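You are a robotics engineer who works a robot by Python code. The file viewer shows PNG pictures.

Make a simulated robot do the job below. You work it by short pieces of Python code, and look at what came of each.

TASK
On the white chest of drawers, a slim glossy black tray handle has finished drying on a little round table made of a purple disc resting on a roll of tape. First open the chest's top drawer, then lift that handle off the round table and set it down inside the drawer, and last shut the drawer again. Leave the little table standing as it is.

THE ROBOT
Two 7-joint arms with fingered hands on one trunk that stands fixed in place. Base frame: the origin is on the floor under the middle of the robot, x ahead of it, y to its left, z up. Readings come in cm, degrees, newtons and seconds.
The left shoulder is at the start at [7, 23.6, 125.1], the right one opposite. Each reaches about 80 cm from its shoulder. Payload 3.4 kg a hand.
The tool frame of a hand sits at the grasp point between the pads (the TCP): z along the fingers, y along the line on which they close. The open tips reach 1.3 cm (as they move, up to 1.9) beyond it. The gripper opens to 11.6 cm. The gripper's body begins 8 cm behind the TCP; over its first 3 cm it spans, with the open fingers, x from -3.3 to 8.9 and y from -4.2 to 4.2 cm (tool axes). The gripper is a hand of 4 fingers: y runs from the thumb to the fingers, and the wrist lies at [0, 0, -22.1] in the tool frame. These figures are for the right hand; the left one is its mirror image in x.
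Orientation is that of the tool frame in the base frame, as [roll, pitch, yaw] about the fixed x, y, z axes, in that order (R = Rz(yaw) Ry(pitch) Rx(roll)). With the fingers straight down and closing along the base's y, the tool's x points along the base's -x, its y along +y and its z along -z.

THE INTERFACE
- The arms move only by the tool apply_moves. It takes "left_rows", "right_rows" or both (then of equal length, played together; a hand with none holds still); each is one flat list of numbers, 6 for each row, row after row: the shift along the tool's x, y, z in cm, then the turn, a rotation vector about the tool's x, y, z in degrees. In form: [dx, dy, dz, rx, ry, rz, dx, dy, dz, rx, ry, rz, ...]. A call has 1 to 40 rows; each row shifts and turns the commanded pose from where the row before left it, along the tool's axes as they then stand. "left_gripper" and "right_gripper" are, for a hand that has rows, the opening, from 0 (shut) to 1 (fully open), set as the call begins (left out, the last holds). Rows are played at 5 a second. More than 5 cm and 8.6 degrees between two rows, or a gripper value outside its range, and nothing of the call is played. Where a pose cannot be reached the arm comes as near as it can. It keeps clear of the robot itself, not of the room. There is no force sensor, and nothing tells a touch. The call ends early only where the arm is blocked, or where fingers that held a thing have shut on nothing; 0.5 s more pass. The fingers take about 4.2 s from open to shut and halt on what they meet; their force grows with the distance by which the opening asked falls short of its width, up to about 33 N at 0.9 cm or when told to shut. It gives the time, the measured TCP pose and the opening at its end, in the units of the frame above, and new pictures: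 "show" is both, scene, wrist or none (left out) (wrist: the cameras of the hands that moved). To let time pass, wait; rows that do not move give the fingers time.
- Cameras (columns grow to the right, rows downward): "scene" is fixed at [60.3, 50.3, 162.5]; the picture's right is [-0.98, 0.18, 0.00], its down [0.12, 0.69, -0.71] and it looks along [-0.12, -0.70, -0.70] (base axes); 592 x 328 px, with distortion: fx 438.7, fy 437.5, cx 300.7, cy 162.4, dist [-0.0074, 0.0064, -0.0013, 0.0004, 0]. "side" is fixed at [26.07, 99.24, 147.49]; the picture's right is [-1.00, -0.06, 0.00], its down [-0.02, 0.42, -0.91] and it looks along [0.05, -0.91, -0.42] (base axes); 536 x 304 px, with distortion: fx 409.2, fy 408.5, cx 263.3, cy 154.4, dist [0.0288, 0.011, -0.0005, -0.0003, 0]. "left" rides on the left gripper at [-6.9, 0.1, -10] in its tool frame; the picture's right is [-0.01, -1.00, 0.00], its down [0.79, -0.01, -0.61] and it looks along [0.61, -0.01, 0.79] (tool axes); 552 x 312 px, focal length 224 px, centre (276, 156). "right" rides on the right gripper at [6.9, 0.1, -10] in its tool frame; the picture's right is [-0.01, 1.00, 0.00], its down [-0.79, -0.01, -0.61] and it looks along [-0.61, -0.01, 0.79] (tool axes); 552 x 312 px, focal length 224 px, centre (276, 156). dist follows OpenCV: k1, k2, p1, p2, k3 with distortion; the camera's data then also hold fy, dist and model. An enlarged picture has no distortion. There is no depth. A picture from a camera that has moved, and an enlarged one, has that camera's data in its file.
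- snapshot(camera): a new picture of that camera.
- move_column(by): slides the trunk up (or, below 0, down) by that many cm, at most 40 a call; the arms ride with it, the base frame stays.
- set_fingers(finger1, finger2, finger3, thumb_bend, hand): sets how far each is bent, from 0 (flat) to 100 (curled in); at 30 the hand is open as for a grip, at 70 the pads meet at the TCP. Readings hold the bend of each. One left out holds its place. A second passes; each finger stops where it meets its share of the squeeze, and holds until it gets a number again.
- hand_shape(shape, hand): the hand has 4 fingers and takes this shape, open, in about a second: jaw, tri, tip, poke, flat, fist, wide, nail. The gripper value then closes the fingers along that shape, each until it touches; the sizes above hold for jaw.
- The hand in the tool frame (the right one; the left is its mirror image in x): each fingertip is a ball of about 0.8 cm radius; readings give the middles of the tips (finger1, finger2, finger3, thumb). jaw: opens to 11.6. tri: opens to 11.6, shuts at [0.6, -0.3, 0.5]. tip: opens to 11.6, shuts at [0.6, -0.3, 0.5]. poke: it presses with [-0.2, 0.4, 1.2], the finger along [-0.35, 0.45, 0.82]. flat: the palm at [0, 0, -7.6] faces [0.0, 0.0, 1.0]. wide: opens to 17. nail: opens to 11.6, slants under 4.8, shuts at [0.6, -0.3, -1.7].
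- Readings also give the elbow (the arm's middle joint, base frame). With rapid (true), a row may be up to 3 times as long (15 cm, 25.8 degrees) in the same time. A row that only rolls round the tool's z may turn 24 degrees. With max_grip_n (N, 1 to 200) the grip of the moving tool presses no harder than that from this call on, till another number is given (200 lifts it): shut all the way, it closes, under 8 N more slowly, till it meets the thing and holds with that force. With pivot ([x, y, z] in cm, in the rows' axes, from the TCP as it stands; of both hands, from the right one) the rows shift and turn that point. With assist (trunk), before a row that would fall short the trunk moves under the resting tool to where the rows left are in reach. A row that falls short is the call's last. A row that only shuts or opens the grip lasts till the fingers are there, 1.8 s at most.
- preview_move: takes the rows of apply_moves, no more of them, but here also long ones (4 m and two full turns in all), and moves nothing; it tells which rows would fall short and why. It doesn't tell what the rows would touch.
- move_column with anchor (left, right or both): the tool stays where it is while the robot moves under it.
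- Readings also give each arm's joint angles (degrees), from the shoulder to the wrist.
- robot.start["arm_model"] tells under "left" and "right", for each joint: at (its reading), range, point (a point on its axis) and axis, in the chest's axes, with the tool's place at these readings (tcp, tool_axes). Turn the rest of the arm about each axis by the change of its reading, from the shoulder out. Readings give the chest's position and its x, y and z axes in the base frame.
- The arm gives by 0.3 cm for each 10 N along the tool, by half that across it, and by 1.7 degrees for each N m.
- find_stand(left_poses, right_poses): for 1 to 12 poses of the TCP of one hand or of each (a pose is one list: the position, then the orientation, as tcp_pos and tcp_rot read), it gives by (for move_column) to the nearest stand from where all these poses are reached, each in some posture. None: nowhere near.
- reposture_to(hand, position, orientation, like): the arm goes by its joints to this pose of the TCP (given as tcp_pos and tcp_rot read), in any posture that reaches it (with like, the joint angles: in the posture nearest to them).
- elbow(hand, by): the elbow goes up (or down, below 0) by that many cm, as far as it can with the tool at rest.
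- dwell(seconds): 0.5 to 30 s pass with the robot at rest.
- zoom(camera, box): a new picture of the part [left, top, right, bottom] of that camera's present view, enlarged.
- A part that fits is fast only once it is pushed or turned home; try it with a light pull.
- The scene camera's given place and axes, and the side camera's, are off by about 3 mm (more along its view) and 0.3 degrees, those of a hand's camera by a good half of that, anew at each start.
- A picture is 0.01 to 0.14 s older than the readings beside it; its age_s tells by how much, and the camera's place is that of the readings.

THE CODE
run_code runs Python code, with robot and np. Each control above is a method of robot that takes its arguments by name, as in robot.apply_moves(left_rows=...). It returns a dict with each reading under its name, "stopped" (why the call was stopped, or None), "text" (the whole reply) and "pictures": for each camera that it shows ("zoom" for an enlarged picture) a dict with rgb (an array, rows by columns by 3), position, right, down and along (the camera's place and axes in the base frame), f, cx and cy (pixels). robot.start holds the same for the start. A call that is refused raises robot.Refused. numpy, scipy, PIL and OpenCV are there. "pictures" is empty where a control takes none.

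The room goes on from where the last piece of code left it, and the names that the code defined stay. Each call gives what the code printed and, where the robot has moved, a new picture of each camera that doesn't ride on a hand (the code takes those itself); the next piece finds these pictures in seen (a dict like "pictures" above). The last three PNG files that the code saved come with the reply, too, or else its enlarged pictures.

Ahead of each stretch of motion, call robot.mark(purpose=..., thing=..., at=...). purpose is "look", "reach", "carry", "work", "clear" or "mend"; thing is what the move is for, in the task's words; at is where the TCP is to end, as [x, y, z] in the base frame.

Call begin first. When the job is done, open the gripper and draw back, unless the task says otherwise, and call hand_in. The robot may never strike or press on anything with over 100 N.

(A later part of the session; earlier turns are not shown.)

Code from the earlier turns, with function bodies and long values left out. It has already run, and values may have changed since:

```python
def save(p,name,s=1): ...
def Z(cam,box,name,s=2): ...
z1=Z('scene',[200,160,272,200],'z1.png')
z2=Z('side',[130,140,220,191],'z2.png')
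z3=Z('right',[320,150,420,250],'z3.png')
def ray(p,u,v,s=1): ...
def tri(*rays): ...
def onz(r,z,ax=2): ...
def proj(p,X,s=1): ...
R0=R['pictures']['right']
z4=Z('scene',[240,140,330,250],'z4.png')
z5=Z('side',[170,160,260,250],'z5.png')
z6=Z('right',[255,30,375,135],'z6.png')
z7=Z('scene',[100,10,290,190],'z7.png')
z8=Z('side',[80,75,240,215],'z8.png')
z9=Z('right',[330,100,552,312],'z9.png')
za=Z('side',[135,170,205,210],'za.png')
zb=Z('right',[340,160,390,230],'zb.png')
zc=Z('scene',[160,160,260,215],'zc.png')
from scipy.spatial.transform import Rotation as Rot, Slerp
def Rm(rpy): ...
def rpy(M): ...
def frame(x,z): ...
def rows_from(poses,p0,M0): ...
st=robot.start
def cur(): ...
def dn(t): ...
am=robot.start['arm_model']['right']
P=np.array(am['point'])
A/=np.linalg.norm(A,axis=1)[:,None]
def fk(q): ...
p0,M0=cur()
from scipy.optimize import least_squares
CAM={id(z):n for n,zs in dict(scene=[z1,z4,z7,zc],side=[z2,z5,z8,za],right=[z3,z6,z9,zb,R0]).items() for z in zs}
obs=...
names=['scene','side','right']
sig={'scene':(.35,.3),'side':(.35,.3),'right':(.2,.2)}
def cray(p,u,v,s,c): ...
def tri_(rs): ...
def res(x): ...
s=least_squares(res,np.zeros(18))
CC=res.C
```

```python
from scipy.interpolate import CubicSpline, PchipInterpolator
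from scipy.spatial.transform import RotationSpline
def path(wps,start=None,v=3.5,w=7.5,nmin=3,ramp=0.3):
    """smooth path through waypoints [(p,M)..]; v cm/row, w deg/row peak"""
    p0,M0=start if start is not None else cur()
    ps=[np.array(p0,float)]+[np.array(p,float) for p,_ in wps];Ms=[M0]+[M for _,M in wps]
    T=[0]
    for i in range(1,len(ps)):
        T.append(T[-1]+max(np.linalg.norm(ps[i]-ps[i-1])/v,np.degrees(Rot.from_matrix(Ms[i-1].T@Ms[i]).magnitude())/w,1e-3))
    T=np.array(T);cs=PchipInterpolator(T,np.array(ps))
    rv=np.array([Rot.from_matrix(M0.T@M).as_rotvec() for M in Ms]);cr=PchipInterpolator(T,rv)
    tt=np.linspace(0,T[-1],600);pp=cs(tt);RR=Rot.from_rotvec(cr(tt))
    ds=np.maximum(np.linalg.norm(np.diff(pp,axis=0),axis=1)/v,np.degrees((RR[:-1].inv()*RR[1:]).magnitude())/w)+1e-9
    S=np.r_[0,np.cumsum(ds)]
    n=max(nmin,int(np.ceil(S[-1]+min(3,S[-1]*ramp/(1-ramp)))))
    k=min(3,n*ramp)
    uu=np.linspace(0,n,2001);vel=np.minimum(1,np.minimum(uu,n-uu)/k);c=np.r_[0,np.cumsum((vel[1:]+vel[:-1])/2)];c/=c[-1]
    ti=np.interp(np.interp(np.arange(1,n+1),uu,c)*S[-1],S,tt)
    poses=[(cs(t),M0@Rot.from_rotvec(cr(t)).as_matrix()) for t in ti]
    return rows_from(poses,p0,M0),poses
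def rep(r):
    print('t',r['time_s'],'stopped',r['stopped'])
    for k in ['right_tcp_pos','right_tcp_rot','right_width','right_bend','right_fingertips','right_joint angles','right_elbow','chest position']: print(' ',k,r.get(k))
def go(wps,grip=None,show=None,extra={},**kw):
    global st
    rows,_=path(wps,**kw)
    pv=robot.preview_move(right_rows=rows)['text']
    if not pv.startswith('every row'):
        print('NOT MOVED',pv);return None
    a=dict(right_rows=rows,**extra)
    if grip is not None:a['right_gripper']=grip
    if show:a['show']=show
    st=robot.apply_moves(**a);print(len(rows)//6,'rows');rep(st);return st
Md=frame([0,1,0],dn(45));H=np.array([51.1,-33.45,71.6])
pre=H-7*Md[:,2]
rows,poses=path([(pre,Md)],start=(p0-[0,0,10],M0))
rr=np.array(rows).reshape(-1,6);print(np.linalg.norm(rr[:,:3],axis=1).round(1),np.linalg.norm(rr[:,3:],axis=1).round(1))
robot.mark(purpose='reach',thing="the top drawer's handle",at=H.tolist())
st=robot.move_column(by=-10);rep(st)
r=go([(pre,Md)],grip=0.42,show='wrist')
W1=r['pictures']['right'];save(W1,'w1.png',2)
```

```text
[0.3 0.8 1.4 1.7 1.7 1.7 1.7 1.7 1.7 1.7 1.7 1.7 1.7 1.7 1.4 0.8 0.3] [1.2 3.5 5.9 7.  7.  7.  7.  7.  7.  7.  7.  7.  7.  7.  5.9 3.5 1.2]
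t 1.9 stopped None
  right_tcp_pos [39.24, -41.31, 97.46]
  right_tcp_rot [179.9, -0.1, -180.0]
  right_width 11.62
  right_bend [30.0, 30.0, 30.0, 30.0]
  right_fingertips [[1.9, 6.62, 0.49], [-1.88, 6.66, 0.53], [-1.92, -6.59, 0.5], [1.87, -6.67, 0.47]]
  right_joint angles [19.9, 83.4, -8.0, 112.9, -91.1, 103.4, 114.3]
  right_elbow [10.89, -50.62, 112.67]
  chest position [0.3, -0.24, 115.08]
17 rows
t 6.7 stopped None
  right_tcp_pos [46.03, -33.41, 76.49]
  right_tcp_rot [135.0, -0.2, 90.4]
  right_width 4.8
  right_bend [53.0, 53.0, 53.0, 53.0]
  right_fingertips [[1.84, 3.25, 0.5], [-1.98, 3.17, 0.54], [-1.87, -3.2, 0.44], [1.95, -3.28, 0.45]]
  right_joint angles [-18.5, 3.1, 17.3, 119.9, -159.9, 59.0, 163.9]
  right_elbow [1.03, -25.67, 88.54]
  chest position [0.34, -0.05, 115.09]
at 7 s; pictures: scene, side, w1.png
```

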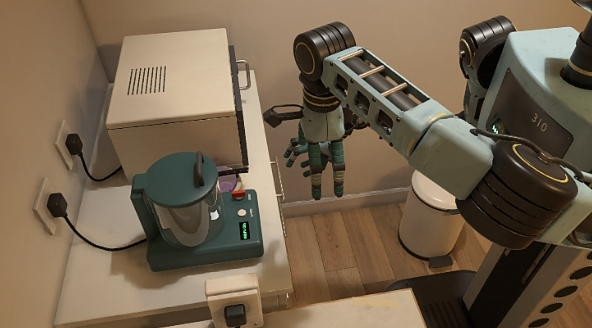

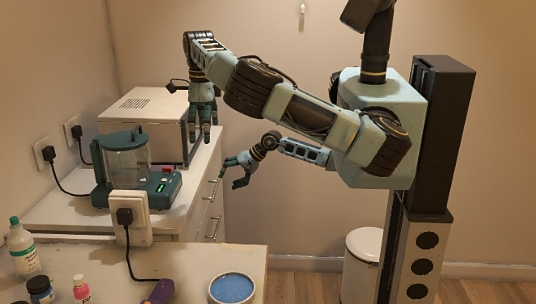

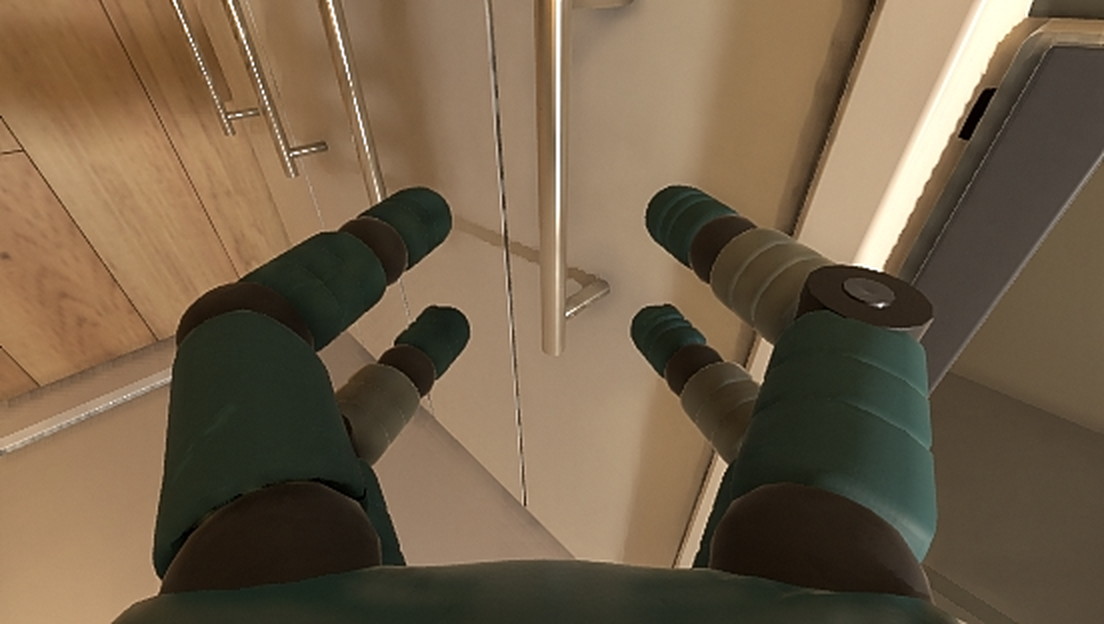

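```python
def cr(p,u,v,n,s=2): return cray(p,u,v,s,CC[n])
print('dh-',tri(ray(W1,553,352,2),ray(z6,303,391,2)),tri(ray(W1,553,352,2),cr(z5,563,129,'side'),cr(z4,536,102,'scene')))
print('pb-',tri(ray(W1,604,287,2),ray(z6,357,489,2)))
print(proj(W1,H,2),proj(W1,[51.1,-41.9,71.6],2))
zs=Z('side',[205,120,295,200],'zs.png')
for d in (18,20,22):
    rows=rows_from([(H,Md),(H-[d/2,0,0],Md),(H-[d,0,0],Md),(H-[d,0,0]-3*Md[:,2],Md)],*cur())
    print(d,robot.preview_move(right_rows=rows)['text'])
```

```text
dh- (array([ 51.01, -41.93,  71.37]), [0.09, 0.09]) (array([ 51.1 , -42.19,  71.32]), [0.13, 0.13, 0.02])
pb- (array([ 55.03, -39.94,  71.2 ]), [0.04, 0.04])
[559.9 193.8] [559.  351.8]
zs.png (306, 536, 3) {'position': array([ 26.07,  99.24, 147.49]), 'right': array([-0.9984, -0.0569,  0.    ]), 'down': array([-0.024 ,  0.4201, -0.9071]), 'along': array([ 0.0516, -0.9057, -0.4208]), 'f': 1564.5, 'cx': 318.6, 'cy': 131.6, 'age_s': 0.035}
18 every row is in reach
right fingertips at the last pose, as now bent (base frame): [[33.6, -31.4, 75.6], [33.6, -35.2, 75.6], [29.0, -35.2, 71.1], [29.0, -31.4, 71.0]]
20 every row is in reach
right fingertips at the last pose, as now bent (base frame): [[31.6, -31.4, 75.6], [31.6, -35.2, 75.6], [27.0, -35.2, 71.1], [27.0, -31.4, 71.0]]
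22 every row is in reach
right fingertips at the last pose, as now bent (base frame): [[29.6, -31.4, 75.6], [29.5, -35.2, 75.6], [25.0, -35.2, 71.1], [25.0, -31.4, 71.0]]
at 7 s; pictures: scene, side, zs.png
```

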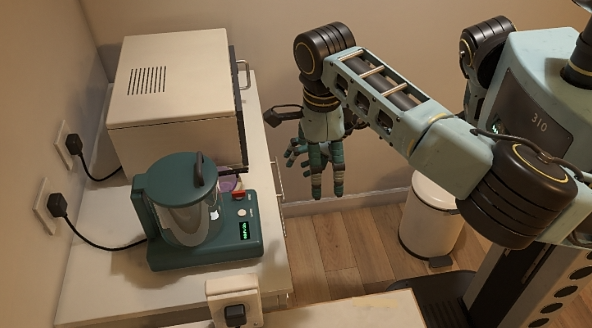

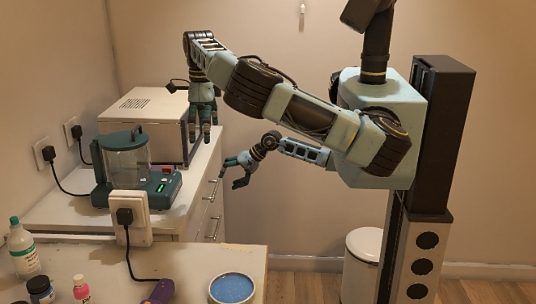

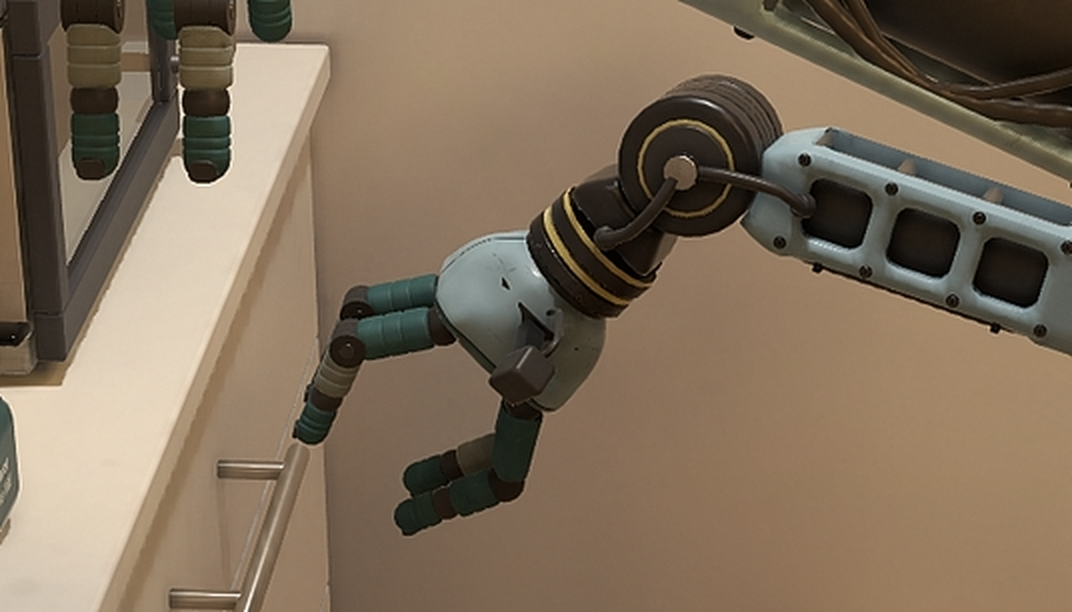

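```python
p,M=cur()
for nm,(u,v),y in [('knuckle',(346,349),-30.5),('tip1',(312,428),-31.5),('thumb',(411,518),-31.5),('base1',(437,325),-31.0),('thumbkn',(508,487),-31)]:
    X=onz(cr(zs,u,v,'side'),y,1);print(nm,X,(M.T@(X-p)).round(2))
X=tri(ray(W1,869,291,2),cr(zs,346,349,'side'));print(X,(M.T@(X[0]-p)).round(2))
H=np.array([51.05,-33.45,71.35])
G=H+0.2*Md[:,2]
r=go([(G,Md)],v=2.5)
st=robot.apply_moves(right_rows=[0]*6,right_gripper=0,show='wrist');rep(st)
save(st['pictures']['right'],'w2.png',2)
zs=Z('side',[185,140,265,210],'zs.png')
```

```text
knuckle [ 46.65 -30.5   83.18] [ 2.93  5.18 -4.27]
tip1 [ 48.59 -31.5   78.46] [1.9  3.21 0.43]
thumb [ 44.01 -31.5   73.73] [ 1.91 -3.38  0.54]
base1 [ 42.43 -31.    84.29] [ 2.46  2.98 -8.04]
thumbkn [ 39.26 -31.    75.84] [ 2.45 -5.24 -4.31]
(array([ 46.7 , -30.67,  82.97]), [0.11, 0.11]) [ 2.76  5.06 -4.09]
5 rows
t 8.1 stopped None
  right_tcp_pos [51.13, -33.35, 71.19]
  right_tcp_rot [135.2, 0.2, 89.9]
  right_width 4.8
  right_bend [53.0, 53.0, 53.0, 53.0]
  right_fingertips [[1.84, 3.25, 0.5], [-1.98, 3.17, 0.54], [-1.87, -3.2, 0.44], [1.95, -3.28, 0.45]]
  right_joint angles [-6.5, -3.0, 19.2, 101.5, -163.5, 52.3, 155.1]
  right_elbow [6.74, -23.24, 87.51]
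  chest position [0.39, -0.04, 115.13]
t 10.9 stopped None
  right_tcp_pos [51.45, -33.49, 70.63]
  right_tcp_rot [135.4, 0.3, 90.0]
  right_width 0.17
  right_bend [74.0, 74.0, 73.0, 76.0]
  right_fingertips [[1.86, 0.2, 0.05], [-2.02, 0.22, 0.08], [-1.87, -0.23, 0.21], [1.95, -0.22, 0.09]]
  right_joint angles [-6.3, -3.0, 19.1, 100.5, -163.6, 51.6, 155.0]
  right_elbow [6.8, -23.07, 87.35]
  chest position [0.69, -0.08, 114.9]
zs.png (306, 536, 3) {'position': array([ 26.07,  99.24, 147.49]), 'right': array([-0.9984, -0.0569,  0.    ]), 'down': array([-0.024 ,  0.4201, -0.9071]), 'along': array([ 0.0516, -0.9057, -0.4208]), 'f': 1787.8, 'cx': 435.0, 'cy': 63.0, 'age_s': 0.043}
at 11 s; pictures: scene, side, w2.png, zs.png
```

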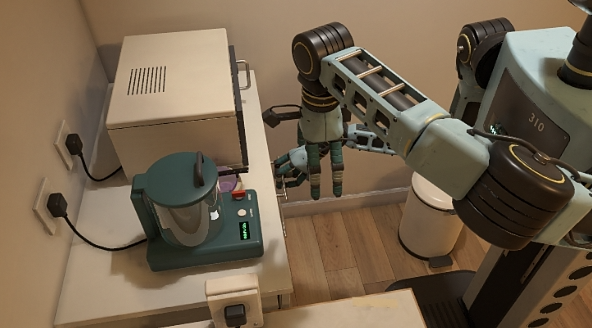

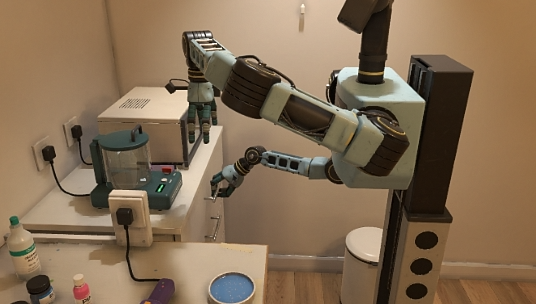

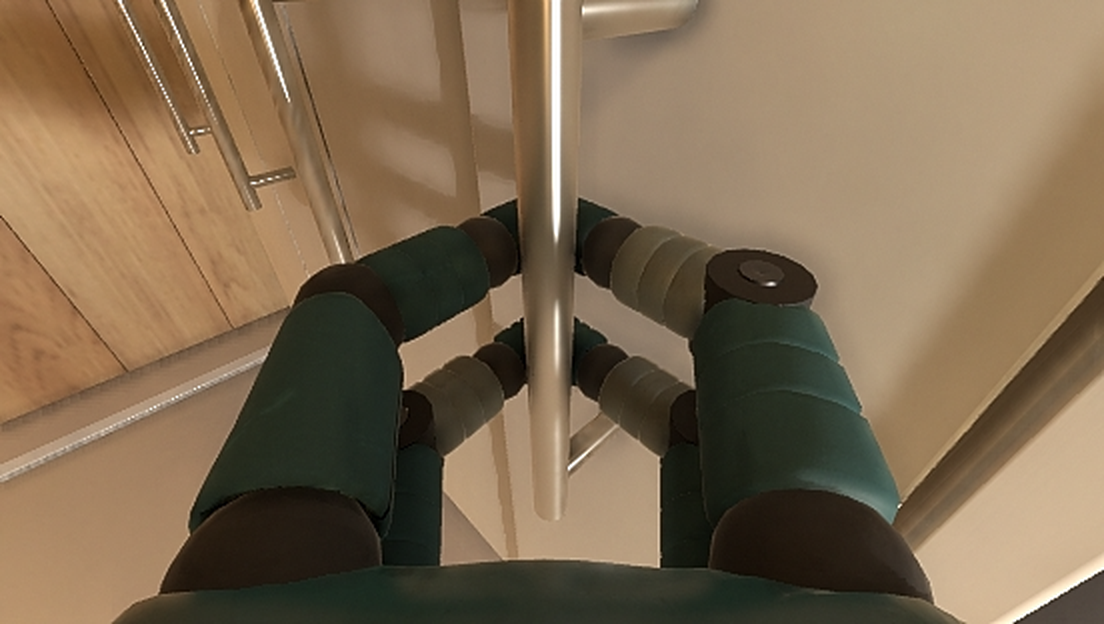

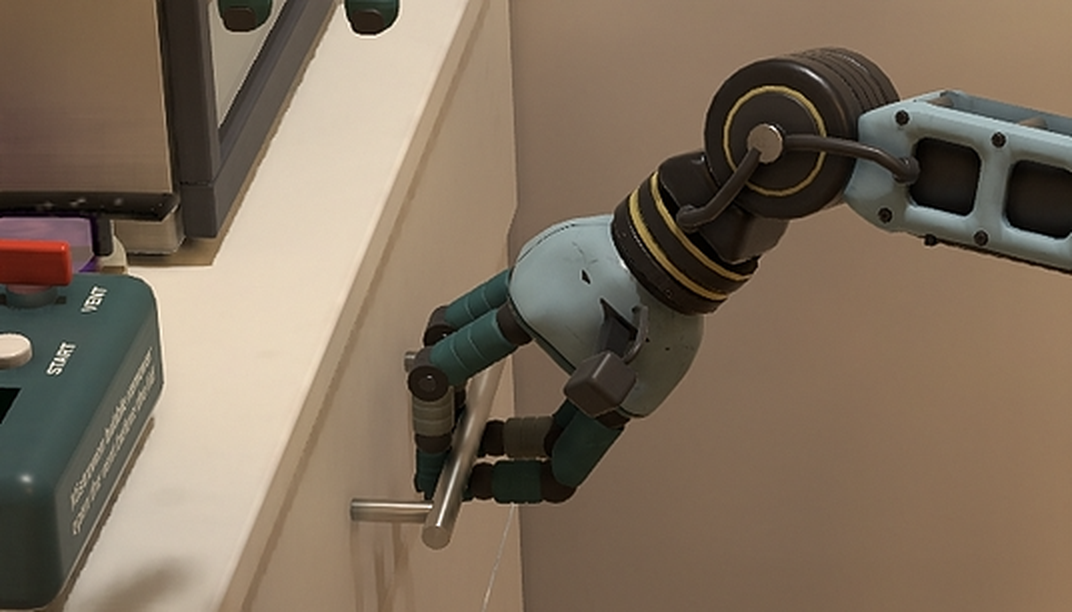

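```python
G2=G-[20,0,0]
robot.mark(purpose='work',thing='the top drawer',at=G2.tolist())
r=go([(G2,Md)],start=(G,Md),v=1.6,show='wrist')
save(st['pictures']['right'],'w3.png',2)
zs=Z('side',[170,130,330,250],'zs.png')
zd=Z('scene',[200,60,440,328],'zd.png')
```

```text
16 rows
t 14.7 stopped None
  right_tcp_pos [31.3, -33.38, 70.86]
  right_tcp_rot [135.1, 0.2, 90.0]
  right_width 0.09
  right_bend [74.0, 74.0, 71.0, 71.0]
  right_fingertips [[1.86, 0.2, 0.05], [-2.02, 0.22, 0.08], [-1.87, -0.69, 0.44], [1.89, -0.58, 0.29]]
  right_joint angles [-48.2, -6.2, 22.2, 126.9, -143.2, 39.3, 144.8]
  right_elbow [-11.7, -21.66, 94.94]
  chest position [0.26, -0.16, 114.97]
zs.png (306, 536, 3) {'position': array([ 26.07,  99.24, 147.49]), 'right': array([-0.9984, -0.0569,  0.    ]), 'down': array([-0.024 ,  0.4201, -0.9071]), 'along': array([ 0.0516, -0.9057, -0.4208]), 'f': 1044.1, 'cx': 301.6, 'cy': 62.3, 'age_s': 0.032}
zd.png (328, 592, 3) {'position': array([ 60.3,  50.3, 162.5]), 'right': array([-0.9845,  0.1757,  0.    ]), 'down': array([ 0.1238,  0.6939, -0.7093]), 'along': array([-0.1246, -0.6983, -0.7049]), 'f': 534.7, 'cx': 272.4, 'cy': 125.1, 'age_s': 0.019}
at 15 s; pictures: scene, side, w3.png, zs.png, zd.png
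```

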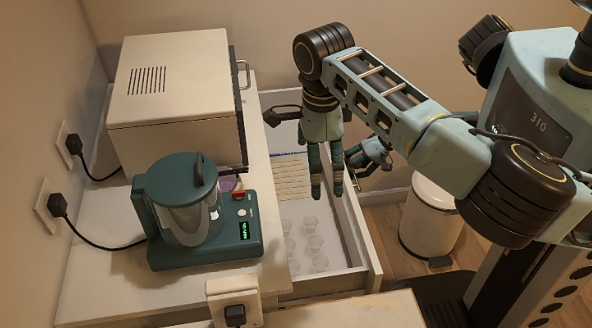

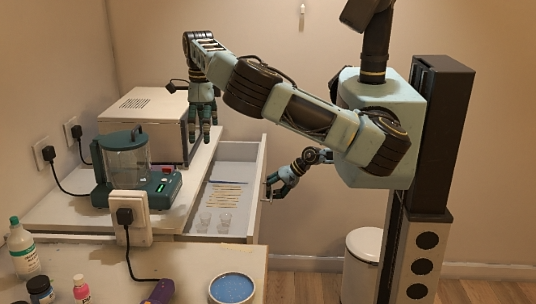

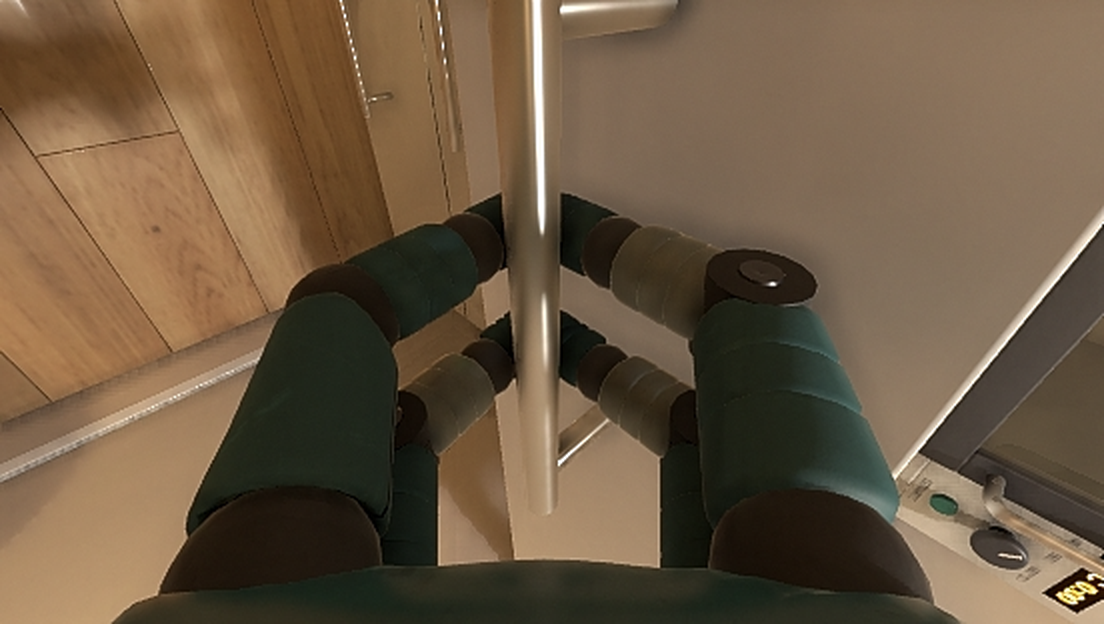

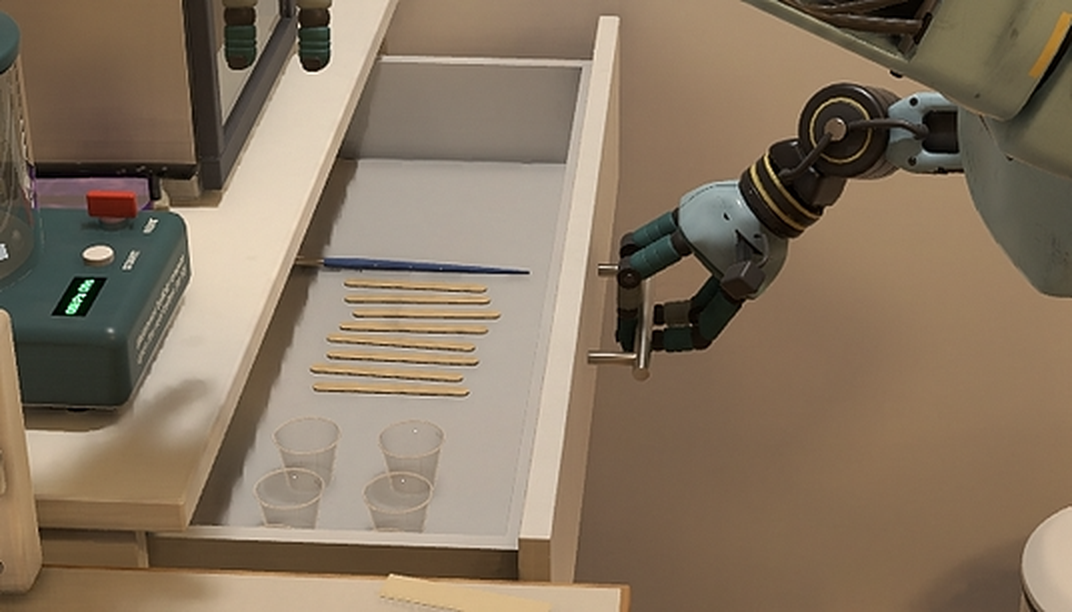

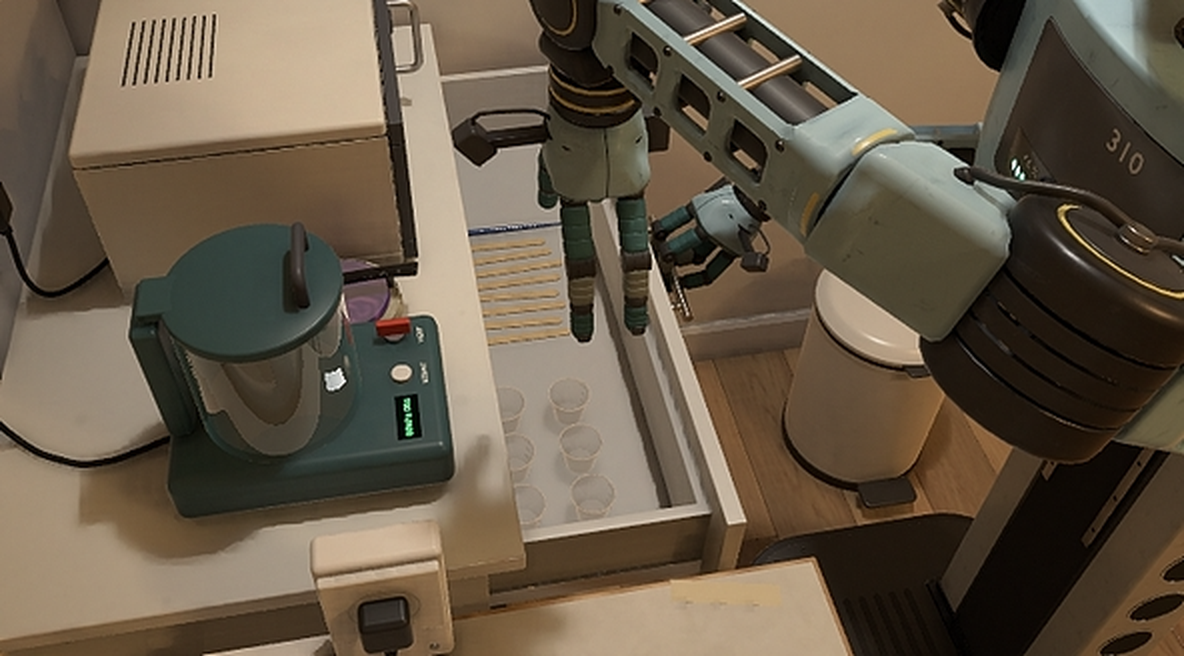

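```python
ze=Z('side',[195,128,275,213],'ze.png')
zf=Z('scene',[255,135,355,210],'zf.png')
zg=Z('scene',[200,160,272,200],'zg.png')
print('front top +y outer',tri(cr(zs,551,539,'side'),cr(zd,746,521,'scene')))
print('front top +y inner',tri(cr(zs,521,538,'side'),cr(zd,727,524,'scene')))
print('stick end',tri(cr(zs,469,393,'side'),cr(zd,569,333,'scene')))
print('cup',tri(cr(zs,412,437,'side'),cr(zd,569,394,'scene')))
```

```text
ze.png (306, 536, 3) {'position': array([ 26.07,  99.24, 147.49]), 'right': array([-0.9984, -0.0569,  0.    ]), 'down': array([-0.024 ,  0.4201, -0.9071]), 'along': array([ 0.0516, -0.9057, -0.4208]), 'f': 1472.6, 'cx': 369.7, 'cy': 95.1, 'age_s': 0.032}
zf.png (328, 592, 3) {'position': array([ 60.3,  50.3, 162.5]), 'right': array([-0.9845,  0.1757,  0.    ]), 'down': array([ 0.1238,  0.6939, -0.7093]), 'along': array([-0.1246, -0.6983, -0.7049]), 'f': 1914.5, 'cx': 277.1, 'cy': 119.7, 'age_s': 0.019}
zg.png (328, 592, 3) {'position': array([ 60.3,  50.3, 162.5]), 'right': array([-0.9845,  0.1757,  0.    ]), 'down': array([ 0.1238,  0.6939, -0.7093]), 'along': array([-0.1246, -0.6983, -0.7049]), 'f': 3582.4, 'cx': 824.4, 'cy': 19.4, 'age_s': 0.019}
front top +y outer (array([34.04,  5.03, 79.21]), [0.02, 0.02])
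front top +y inner (array([35.72,  4.96, 79.14]), [0.05, 0.05])
stick end (array([ 42.86, -29.41,  66.73]), [0.13, 0.13])
cup (array([ 45.23, -17.86,  70.45]), [0.07, 0.07])
at 15 s; pictures: ze.png, zf.png, zg.png
```

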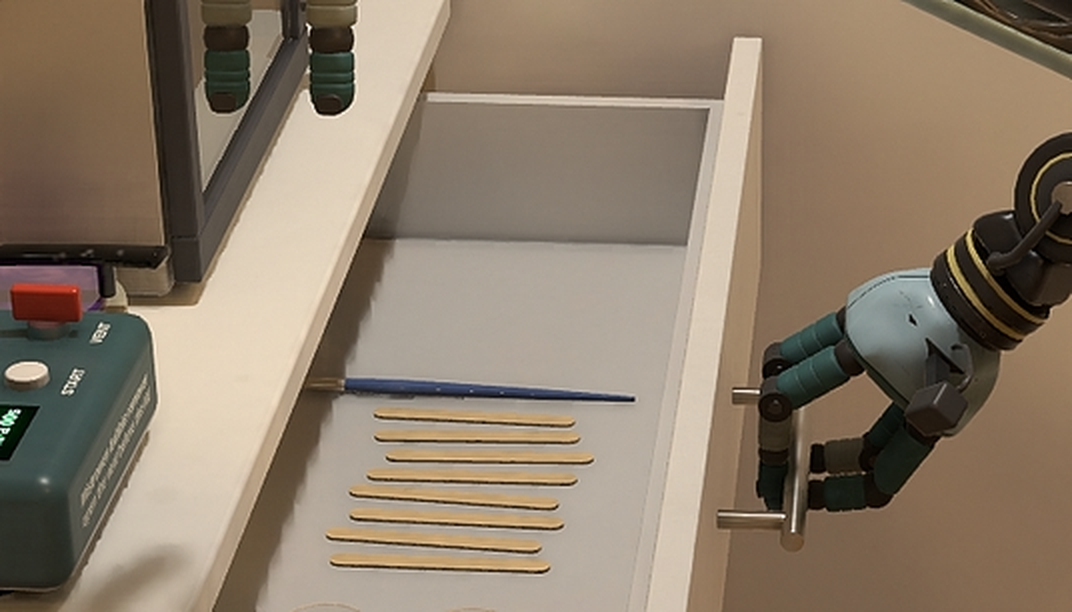

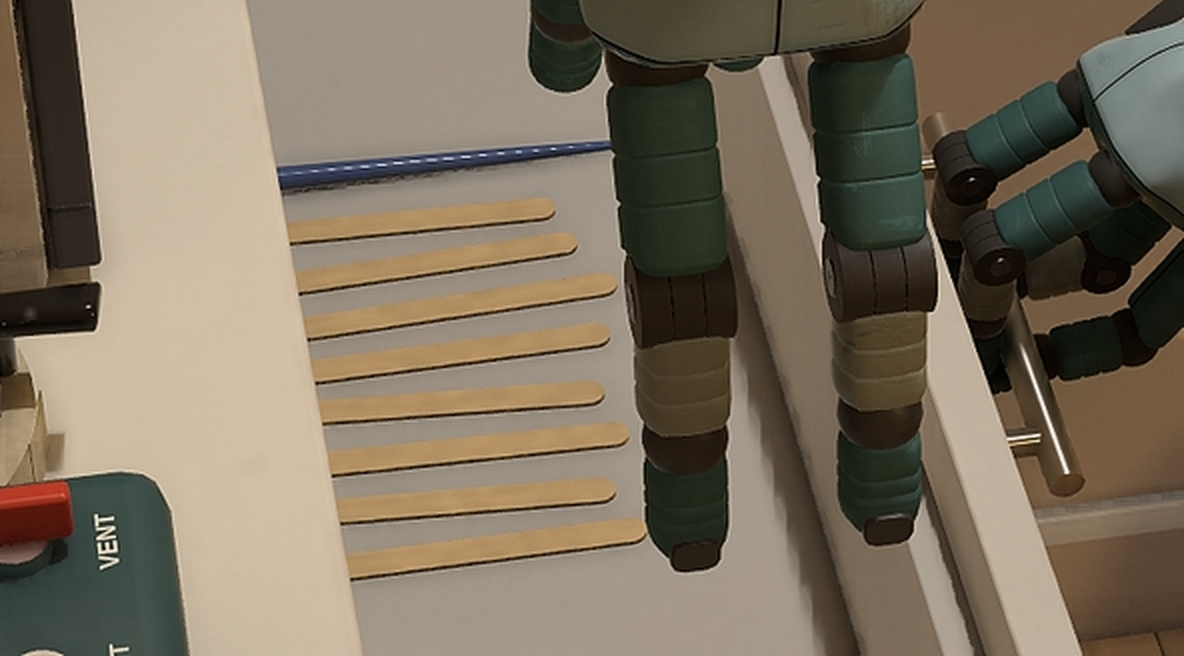

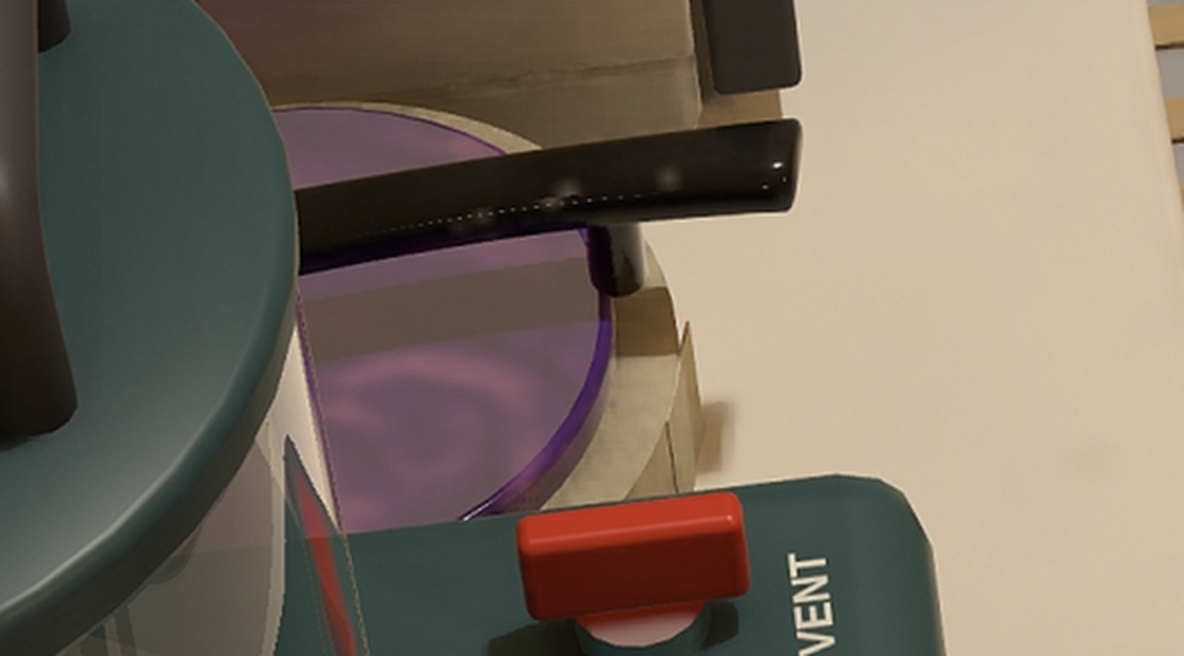

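```python
for a,b in [((575,421),(555,207)),((580,438),(578,242)),((593,458),(617,283)),((578,480),(610,334)),((559,503),(604,392)),((564,523),(629,432)),((542,547),(616,488)),((551,567),(647,529))]:
    print(tri(cr(ze,*a,'side'),cr(zf,*b,'scene')))
zfl=66.4
print('brush',onz(cr(ze,635,399,'side'),zfl+.2),onz(cr(ze,345,385,'side'),zfl+.45))
print('far floor corner',onz(cr(ze,686,245,'side'),zfl),onz(cr(ze,370,238,'side'),zfl))
print('front top far',onz(cr(ze,762,38,'side'),79.2),onz(cr(ze,734,38,'side'),79.2))
for z in (75,76,77): print('box top far inner',onz(cr(ze,708,109,'side'),z))
print('post',onz(cr(ze,719,519,'side'),71.35),'bar end',onz(cr(ze,792,542,'side'),71.35))
for t in (0,8,15):
  for y in (-54,-57,-60):
    print(t,y,robot.find_stand(right_poses=[[45.5,y,69]+rpy(frame([0,1,0],dn(t)))])['by'],end='; ')
```

```text
(array([ 43.06, -44.51,  67.05]), [0.01, 0.01])
(array([ 42.58, -42.66,  67.03]), [0.0, 0.0])
(array([ 41.62, -40.38,  67.1 ]), [0.01, 0.01])
(array([ 42.25, -38.21,  66.93]), [0.03, 0.03])
(array([ 42.98, -35.44,  67.1 ]), [0.04, 0.04])
(array([ 42.5 , -33.56,  67.03]), [0.02, 0.02])
(array([ 43.38, -31.25,  66.95]), [0.01, 0.01])
(array([ 42.71, -29.34,  66.94]), [0.02, 0.02])
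brush [ 40.01 -48.08  66.6 ] [ 56.71 -48.35  66.85]
far floor corner [ 38.57 -68.86  66.4 ] [ 58.75 -68.75  66.4 ]
front top far [ 33.97 -72.43  79.2 ] [ 35.72 -72.33  79.2 ]
box top far inner [ 37.26 -70.75  75.  ]
box top far inner [ 37.11 -68.41  76.  ]
box top far inner [ 36.96 -66.06  77.  ]
post [ 33.93 -27.27  71.35] bar end [ 30.21 -25.29  71.35]
0 -54 -20.0; 0 -57 -20.0; 0 -60 -20.0; 8 -54 -20.0; 8 -57 -20.0; 8 -60 -20.0; 15 -54 -20.0; 15 -57 -20.0; 15 -60 -20.0;
at 15 s; pictures: scene, side
```

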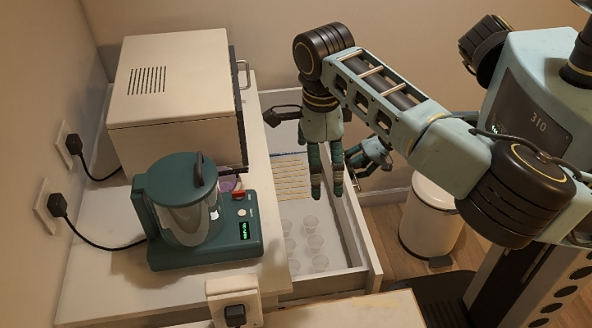

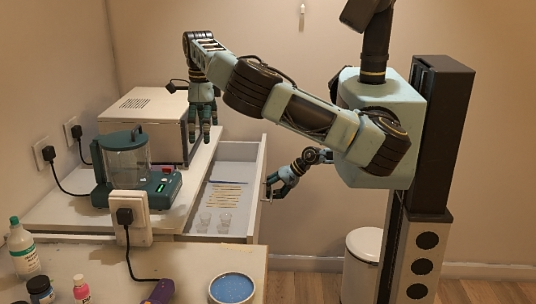

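```python
for e in [120,130,140,144]:
    q=list(am['at']);q[3]=e;_,_,pts=fk(q);print(e,np.linalg.norm(pts[5]-pts[1]).round(1))
def ori(yaw,tilt,roll=0):
    # yaw 0: tool x=-X ; yaw 90: tool x=+Y ; tilt: fingers lean to +X ; roll: wrist leans to +Y
    B=frame([-1,0,0],[0,0,-1])
    return (Rot.from_euler('x',-roll,degrees=True)*Rot.from_euler('y',-tilt,degrees=True)*Rot.from_euler('z',-yaw,degrees=True)).as_matrix()@B
print(np.abs(ori(90,45)-Md).max(), ori(0,10,10).round(2))
wp=[(G2+[-3.1,0,2.6],Md),([28.3,-34.5,80],ori(80,22)),([33,-33.5,86],ori(55,10,0)),([44,-26.5,91.5],ori(20,10,5)),([54.5,-22.5,93],ori(0,10,10))]
rows,poses=path(wp,start=(G2,Md))
S=np.array([7,-23.6,115])
hp=np.array([[sx*1.9,sy*y,z] for sx in(1,-1) for sy in (1,-1) for y,z in[(2.35,.5),(3.5,-2),(4.75,-4.5)]])
for p,M in poses:
    X=p+hp@M.T
    dfront=np.min(np.hypot(np.maximum(0,np.maximum(34-X[:,0],X[:,0]-35.7)),np.maximum(0,X[:,2]-79.2)))-1
    dbar=np.min(np.hypot(X[:,0]-30.2,X[:,2]-71.35))-1.4
    print(p.round(1),np.linalg.norm(p-22.1*M[:,2]-S).round(1),dfront.round(1),dbar.round(1))
print(robot.preview_move(right_rows=rows)['text'])
```

```text
120 33.9
130 29.7
140 25.3
144 23.5
1.6653345369377348e-16 [[-0.98  0.    0.17]
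 [-0.03  0.98 -0.17]
 [-0.17 -0.17 -0.97]]
[ 30.7 -33.4  71.5] 30.6 0.3 0.6
[ 29.3 -33.4  72.5] 29.4 1.7 1.0
[ 28.1 -33.5  74.8] 26.9 2.9 2.3
[ 28.1 -33.9  76.7] 24.4 2.6 3.6
[ 28.2 -34.2  78. ] 23.2 2.4 4.9
[ 28.3 -34.5  79.4] 22.5 2.3 6.3
[ 28.7 -34.4  81.3] 22.2 2.6 8.0
[ 29.7 -34.2  82.9] 22.8 3.2 9.4
[ 31.1 -34.   84.4] 24.0 4.2 10.7
[ 32.7 -33.6  85.7] 25.2 5.2 12.0
[ 34.4 -32.9  87.1] 26.1 6.3 13.4
[ 36.4 -31.6  88.4] 27.2 7.2 15.0
[ 38.6 -30.   89.5] 28.6 8.4 16.7
[ 40.9 -28.3  90.6] 30.5 9.8 18.6
[ 43.6 -26.7  91.4] 32.8 11.6 20.7
[ 46.6 -25.3  92. ] 35.7 13.8 23.0
[ 49.7 -24.1  92.5] 38.9 16.4 25.6
[ 52.3 -23.2  92.8] 41.7 18.5 27.5
[ 54.  -22.7  93. ] 43.4 19.7 28.6
[ 54.5 -22.5  93. ] 43.9 20.2 29.0
right hand would fall short: row 5, 6, 7, 8, 9, 10, 11, 12, 13 (row 5: joint 4 at its end (1 is at the shoulder); short by 0.7 cm and 4.0 degrees; another posture of the arm reaches the last pose; with assist the robot looks for a place from which the rows are in reach)
right fingertips at the last pose, as now bent (base frame): [[52.6, -22.3, 92.5], [56.4, -22.2, 93.2], [56.4, -23.1, 93.0], [52.7, -23.1, 92.4]]
at 15 s; pictures: scene, side
```

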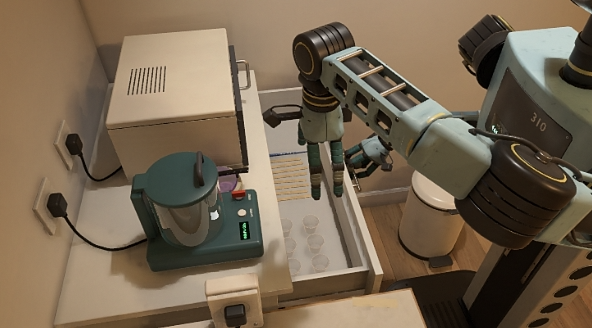

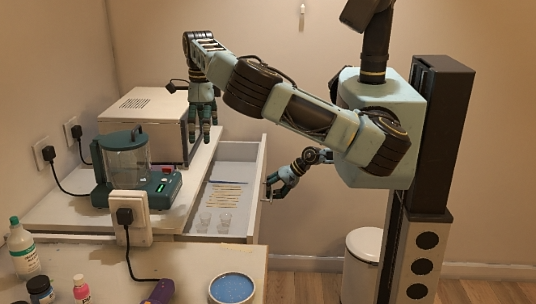

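```python
G3=G2+[-0.7,0,0]
E=np.array([54.5,-22.5,93]);Mg=ori(0,10,10)
def tryp(wp):
    rows,poses=path(wp,start=(G3,Md))
    rows=rows_from([(G2+(G3-G2)*k/5,Md) for k in range(1,6)],G2,Md)+rows
    out=[]
    for p,M in poses:
        X=p+hp@M.T
        dfront=np.min(np.hypot(np.maximum(0,np.maximum(34-X[:,0],X[:,0]-35.7)),np.maximum(0,X[:,2]-79.2)))-1
        out.append((np.linalg.norm(p-22.1*M[:,2]-S),dfront,np.min(np.hypot(X[:,0]-30.2,X[:,2]-71.35))-1.4))
    print(len(rows)//6,np.array(out).T.round(1))
    print(robot.preview_move(right_rows=rows)['text'])
    return rows
rowsA=tryp([(G2+[-3.1,0,2.4],Md),([28.5,-40,79.5],ori(75,24,-8)),([33,-40,85.5],ori(48,14,-8)),([44,-30,90.5],ori(18,10,2)),(E,Mg)])
```

```text
25 [[30.4 29.1 26.8 26.3 27.  27.7 27.8 28.3 28.9 29.6 30.  30.4 31.1 32.4
  34.3 36.7 39.5 41.9 43.4 43.9]
 [ 0.9  2.3  2.8  2.5  2.1  1.9  2.3  3.2  4.   4.7  5.8  6.8  7.9  9.5
  11.6 14.  16.6 18.6 19.8 20.2]
 [ 0.9  1.3  2.5  3.5  4.6  6.1  7.6  9.  10.5 11.8 13.2 14.9 16.7 18.6
  20.8 23.2 25.7 27.5 28.6 29. ]]
every row is in reach
right fingertips at the last pose, as now bent (base frame): [[52.6, -22.3, 92.5], [56.4, -22.2, 93.2], [56.4, -23.1, 93.0], [52.7, -23.1, 92.4]]
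at 15 s; pictures: scene, side
```

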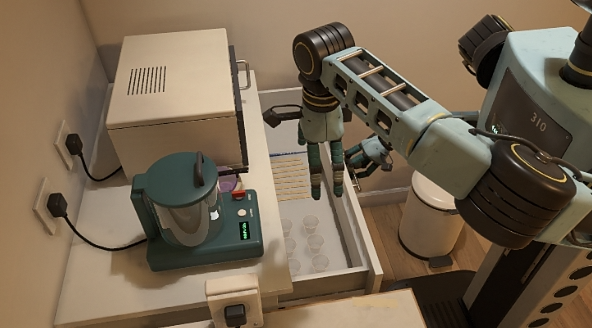

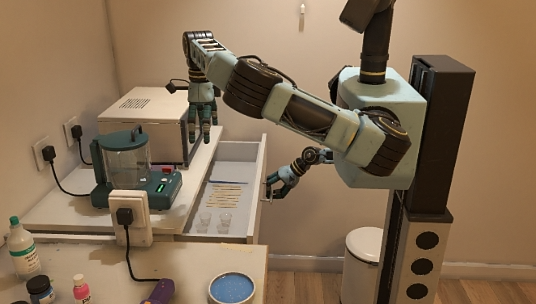

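```python
robot.mark(purpose='clear',thing="the top drawer's handle",at=G3.tolist())
st=robot.apply_moves(right_rows=rowsA[:30],right_gripper=0.26);rep(st)
if st['right_width']>2.3:
    robot.mark(purpose='reach',thing='the black tray handle',at=[65,-22.5,88])
    st=robot.apply_moves(right_rows=rowsA[30:],show='wrist');rep(st)
    W4=st['pictures']['right'];save(W4,'w4.png',2)
    w4z=Z('right',[196,125,356,245],'w4z.png')
    zs=Z('scene',[180,70,380,220],'zs.png')
```

```text
t 15.9 stopped None
  right_tcp_pos [30.5, -33.35, 71.28]
  right_tcp_rot [135.1, 0.2, 90.0]
  right_width 3.11
  right_bend [60.0, 60.0, 59.0, 59.0]
  right_fingertips [[1.86, 2.29, 0.4], [-1.88, 2.27, 0.46], [-1.92, -2.27, 0.52], [1.94, -2.32, 0.33]]
  right_joint angles [-49.9, -6.4, 22.4, 127.7, -142.1, 38.8, 144.2]
  right_elbow [-12.2, -21.63, 95.1]
  chest position [0.16, -0.13, 115.04]
t 20.4 stopped None
  right_tcp_pos [54.51, -22.42, 93.14]
  right_tcp_rot [-169.7, 9.9, -178.8]
  right_width 3.09
  right_bend [60.0, 60.0, 59.0, 59.0]
  right_fingertips [[1.86, 2.29, 0.4], [-1.88, 2.27, 0.46], [-1.92, -2.27, 0.52], [1.94, -2.32, 0.33]]
  right_joint angles [67.3, 38.5, -60.6, 93.8, -122.0, 105.7, 134.1]
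  right_elbow [28.64, -38.35, 107.74]
  chest position [0.27, -0.21, 115.13]
w4z.png (312, 552, 3) {'position': array([ 46.13, -20.71, 101.5 ]), 'right': array([ 0.019 ,  0.984 , -0.1774]), 'down': array([0.6799, 0.1174, 0.7238]), 'along': array([ 0.7331, -0.1343, -0.6668]), 'f': 581.8, 'cx': 276.0, 'cy': 80.6, 'age_s': 0.034}
zs.png (328, 592, 3) {'position': array([ 60.3,  50.3, 162.5]), 'right': array([-0.9845,  0.1757,  0.    ]), 'down': array([ 0.1238,  0.6939, -0.7093]), 'along': array([-0.1246, -0.6983, -0.7049]), 'f': 956.8, 'cx': 341.3, 'cy': 201.9, 'age_s': 0.043}
at 20 s; pictures: scene, side, w4.png, w4z.png, zs.png
```

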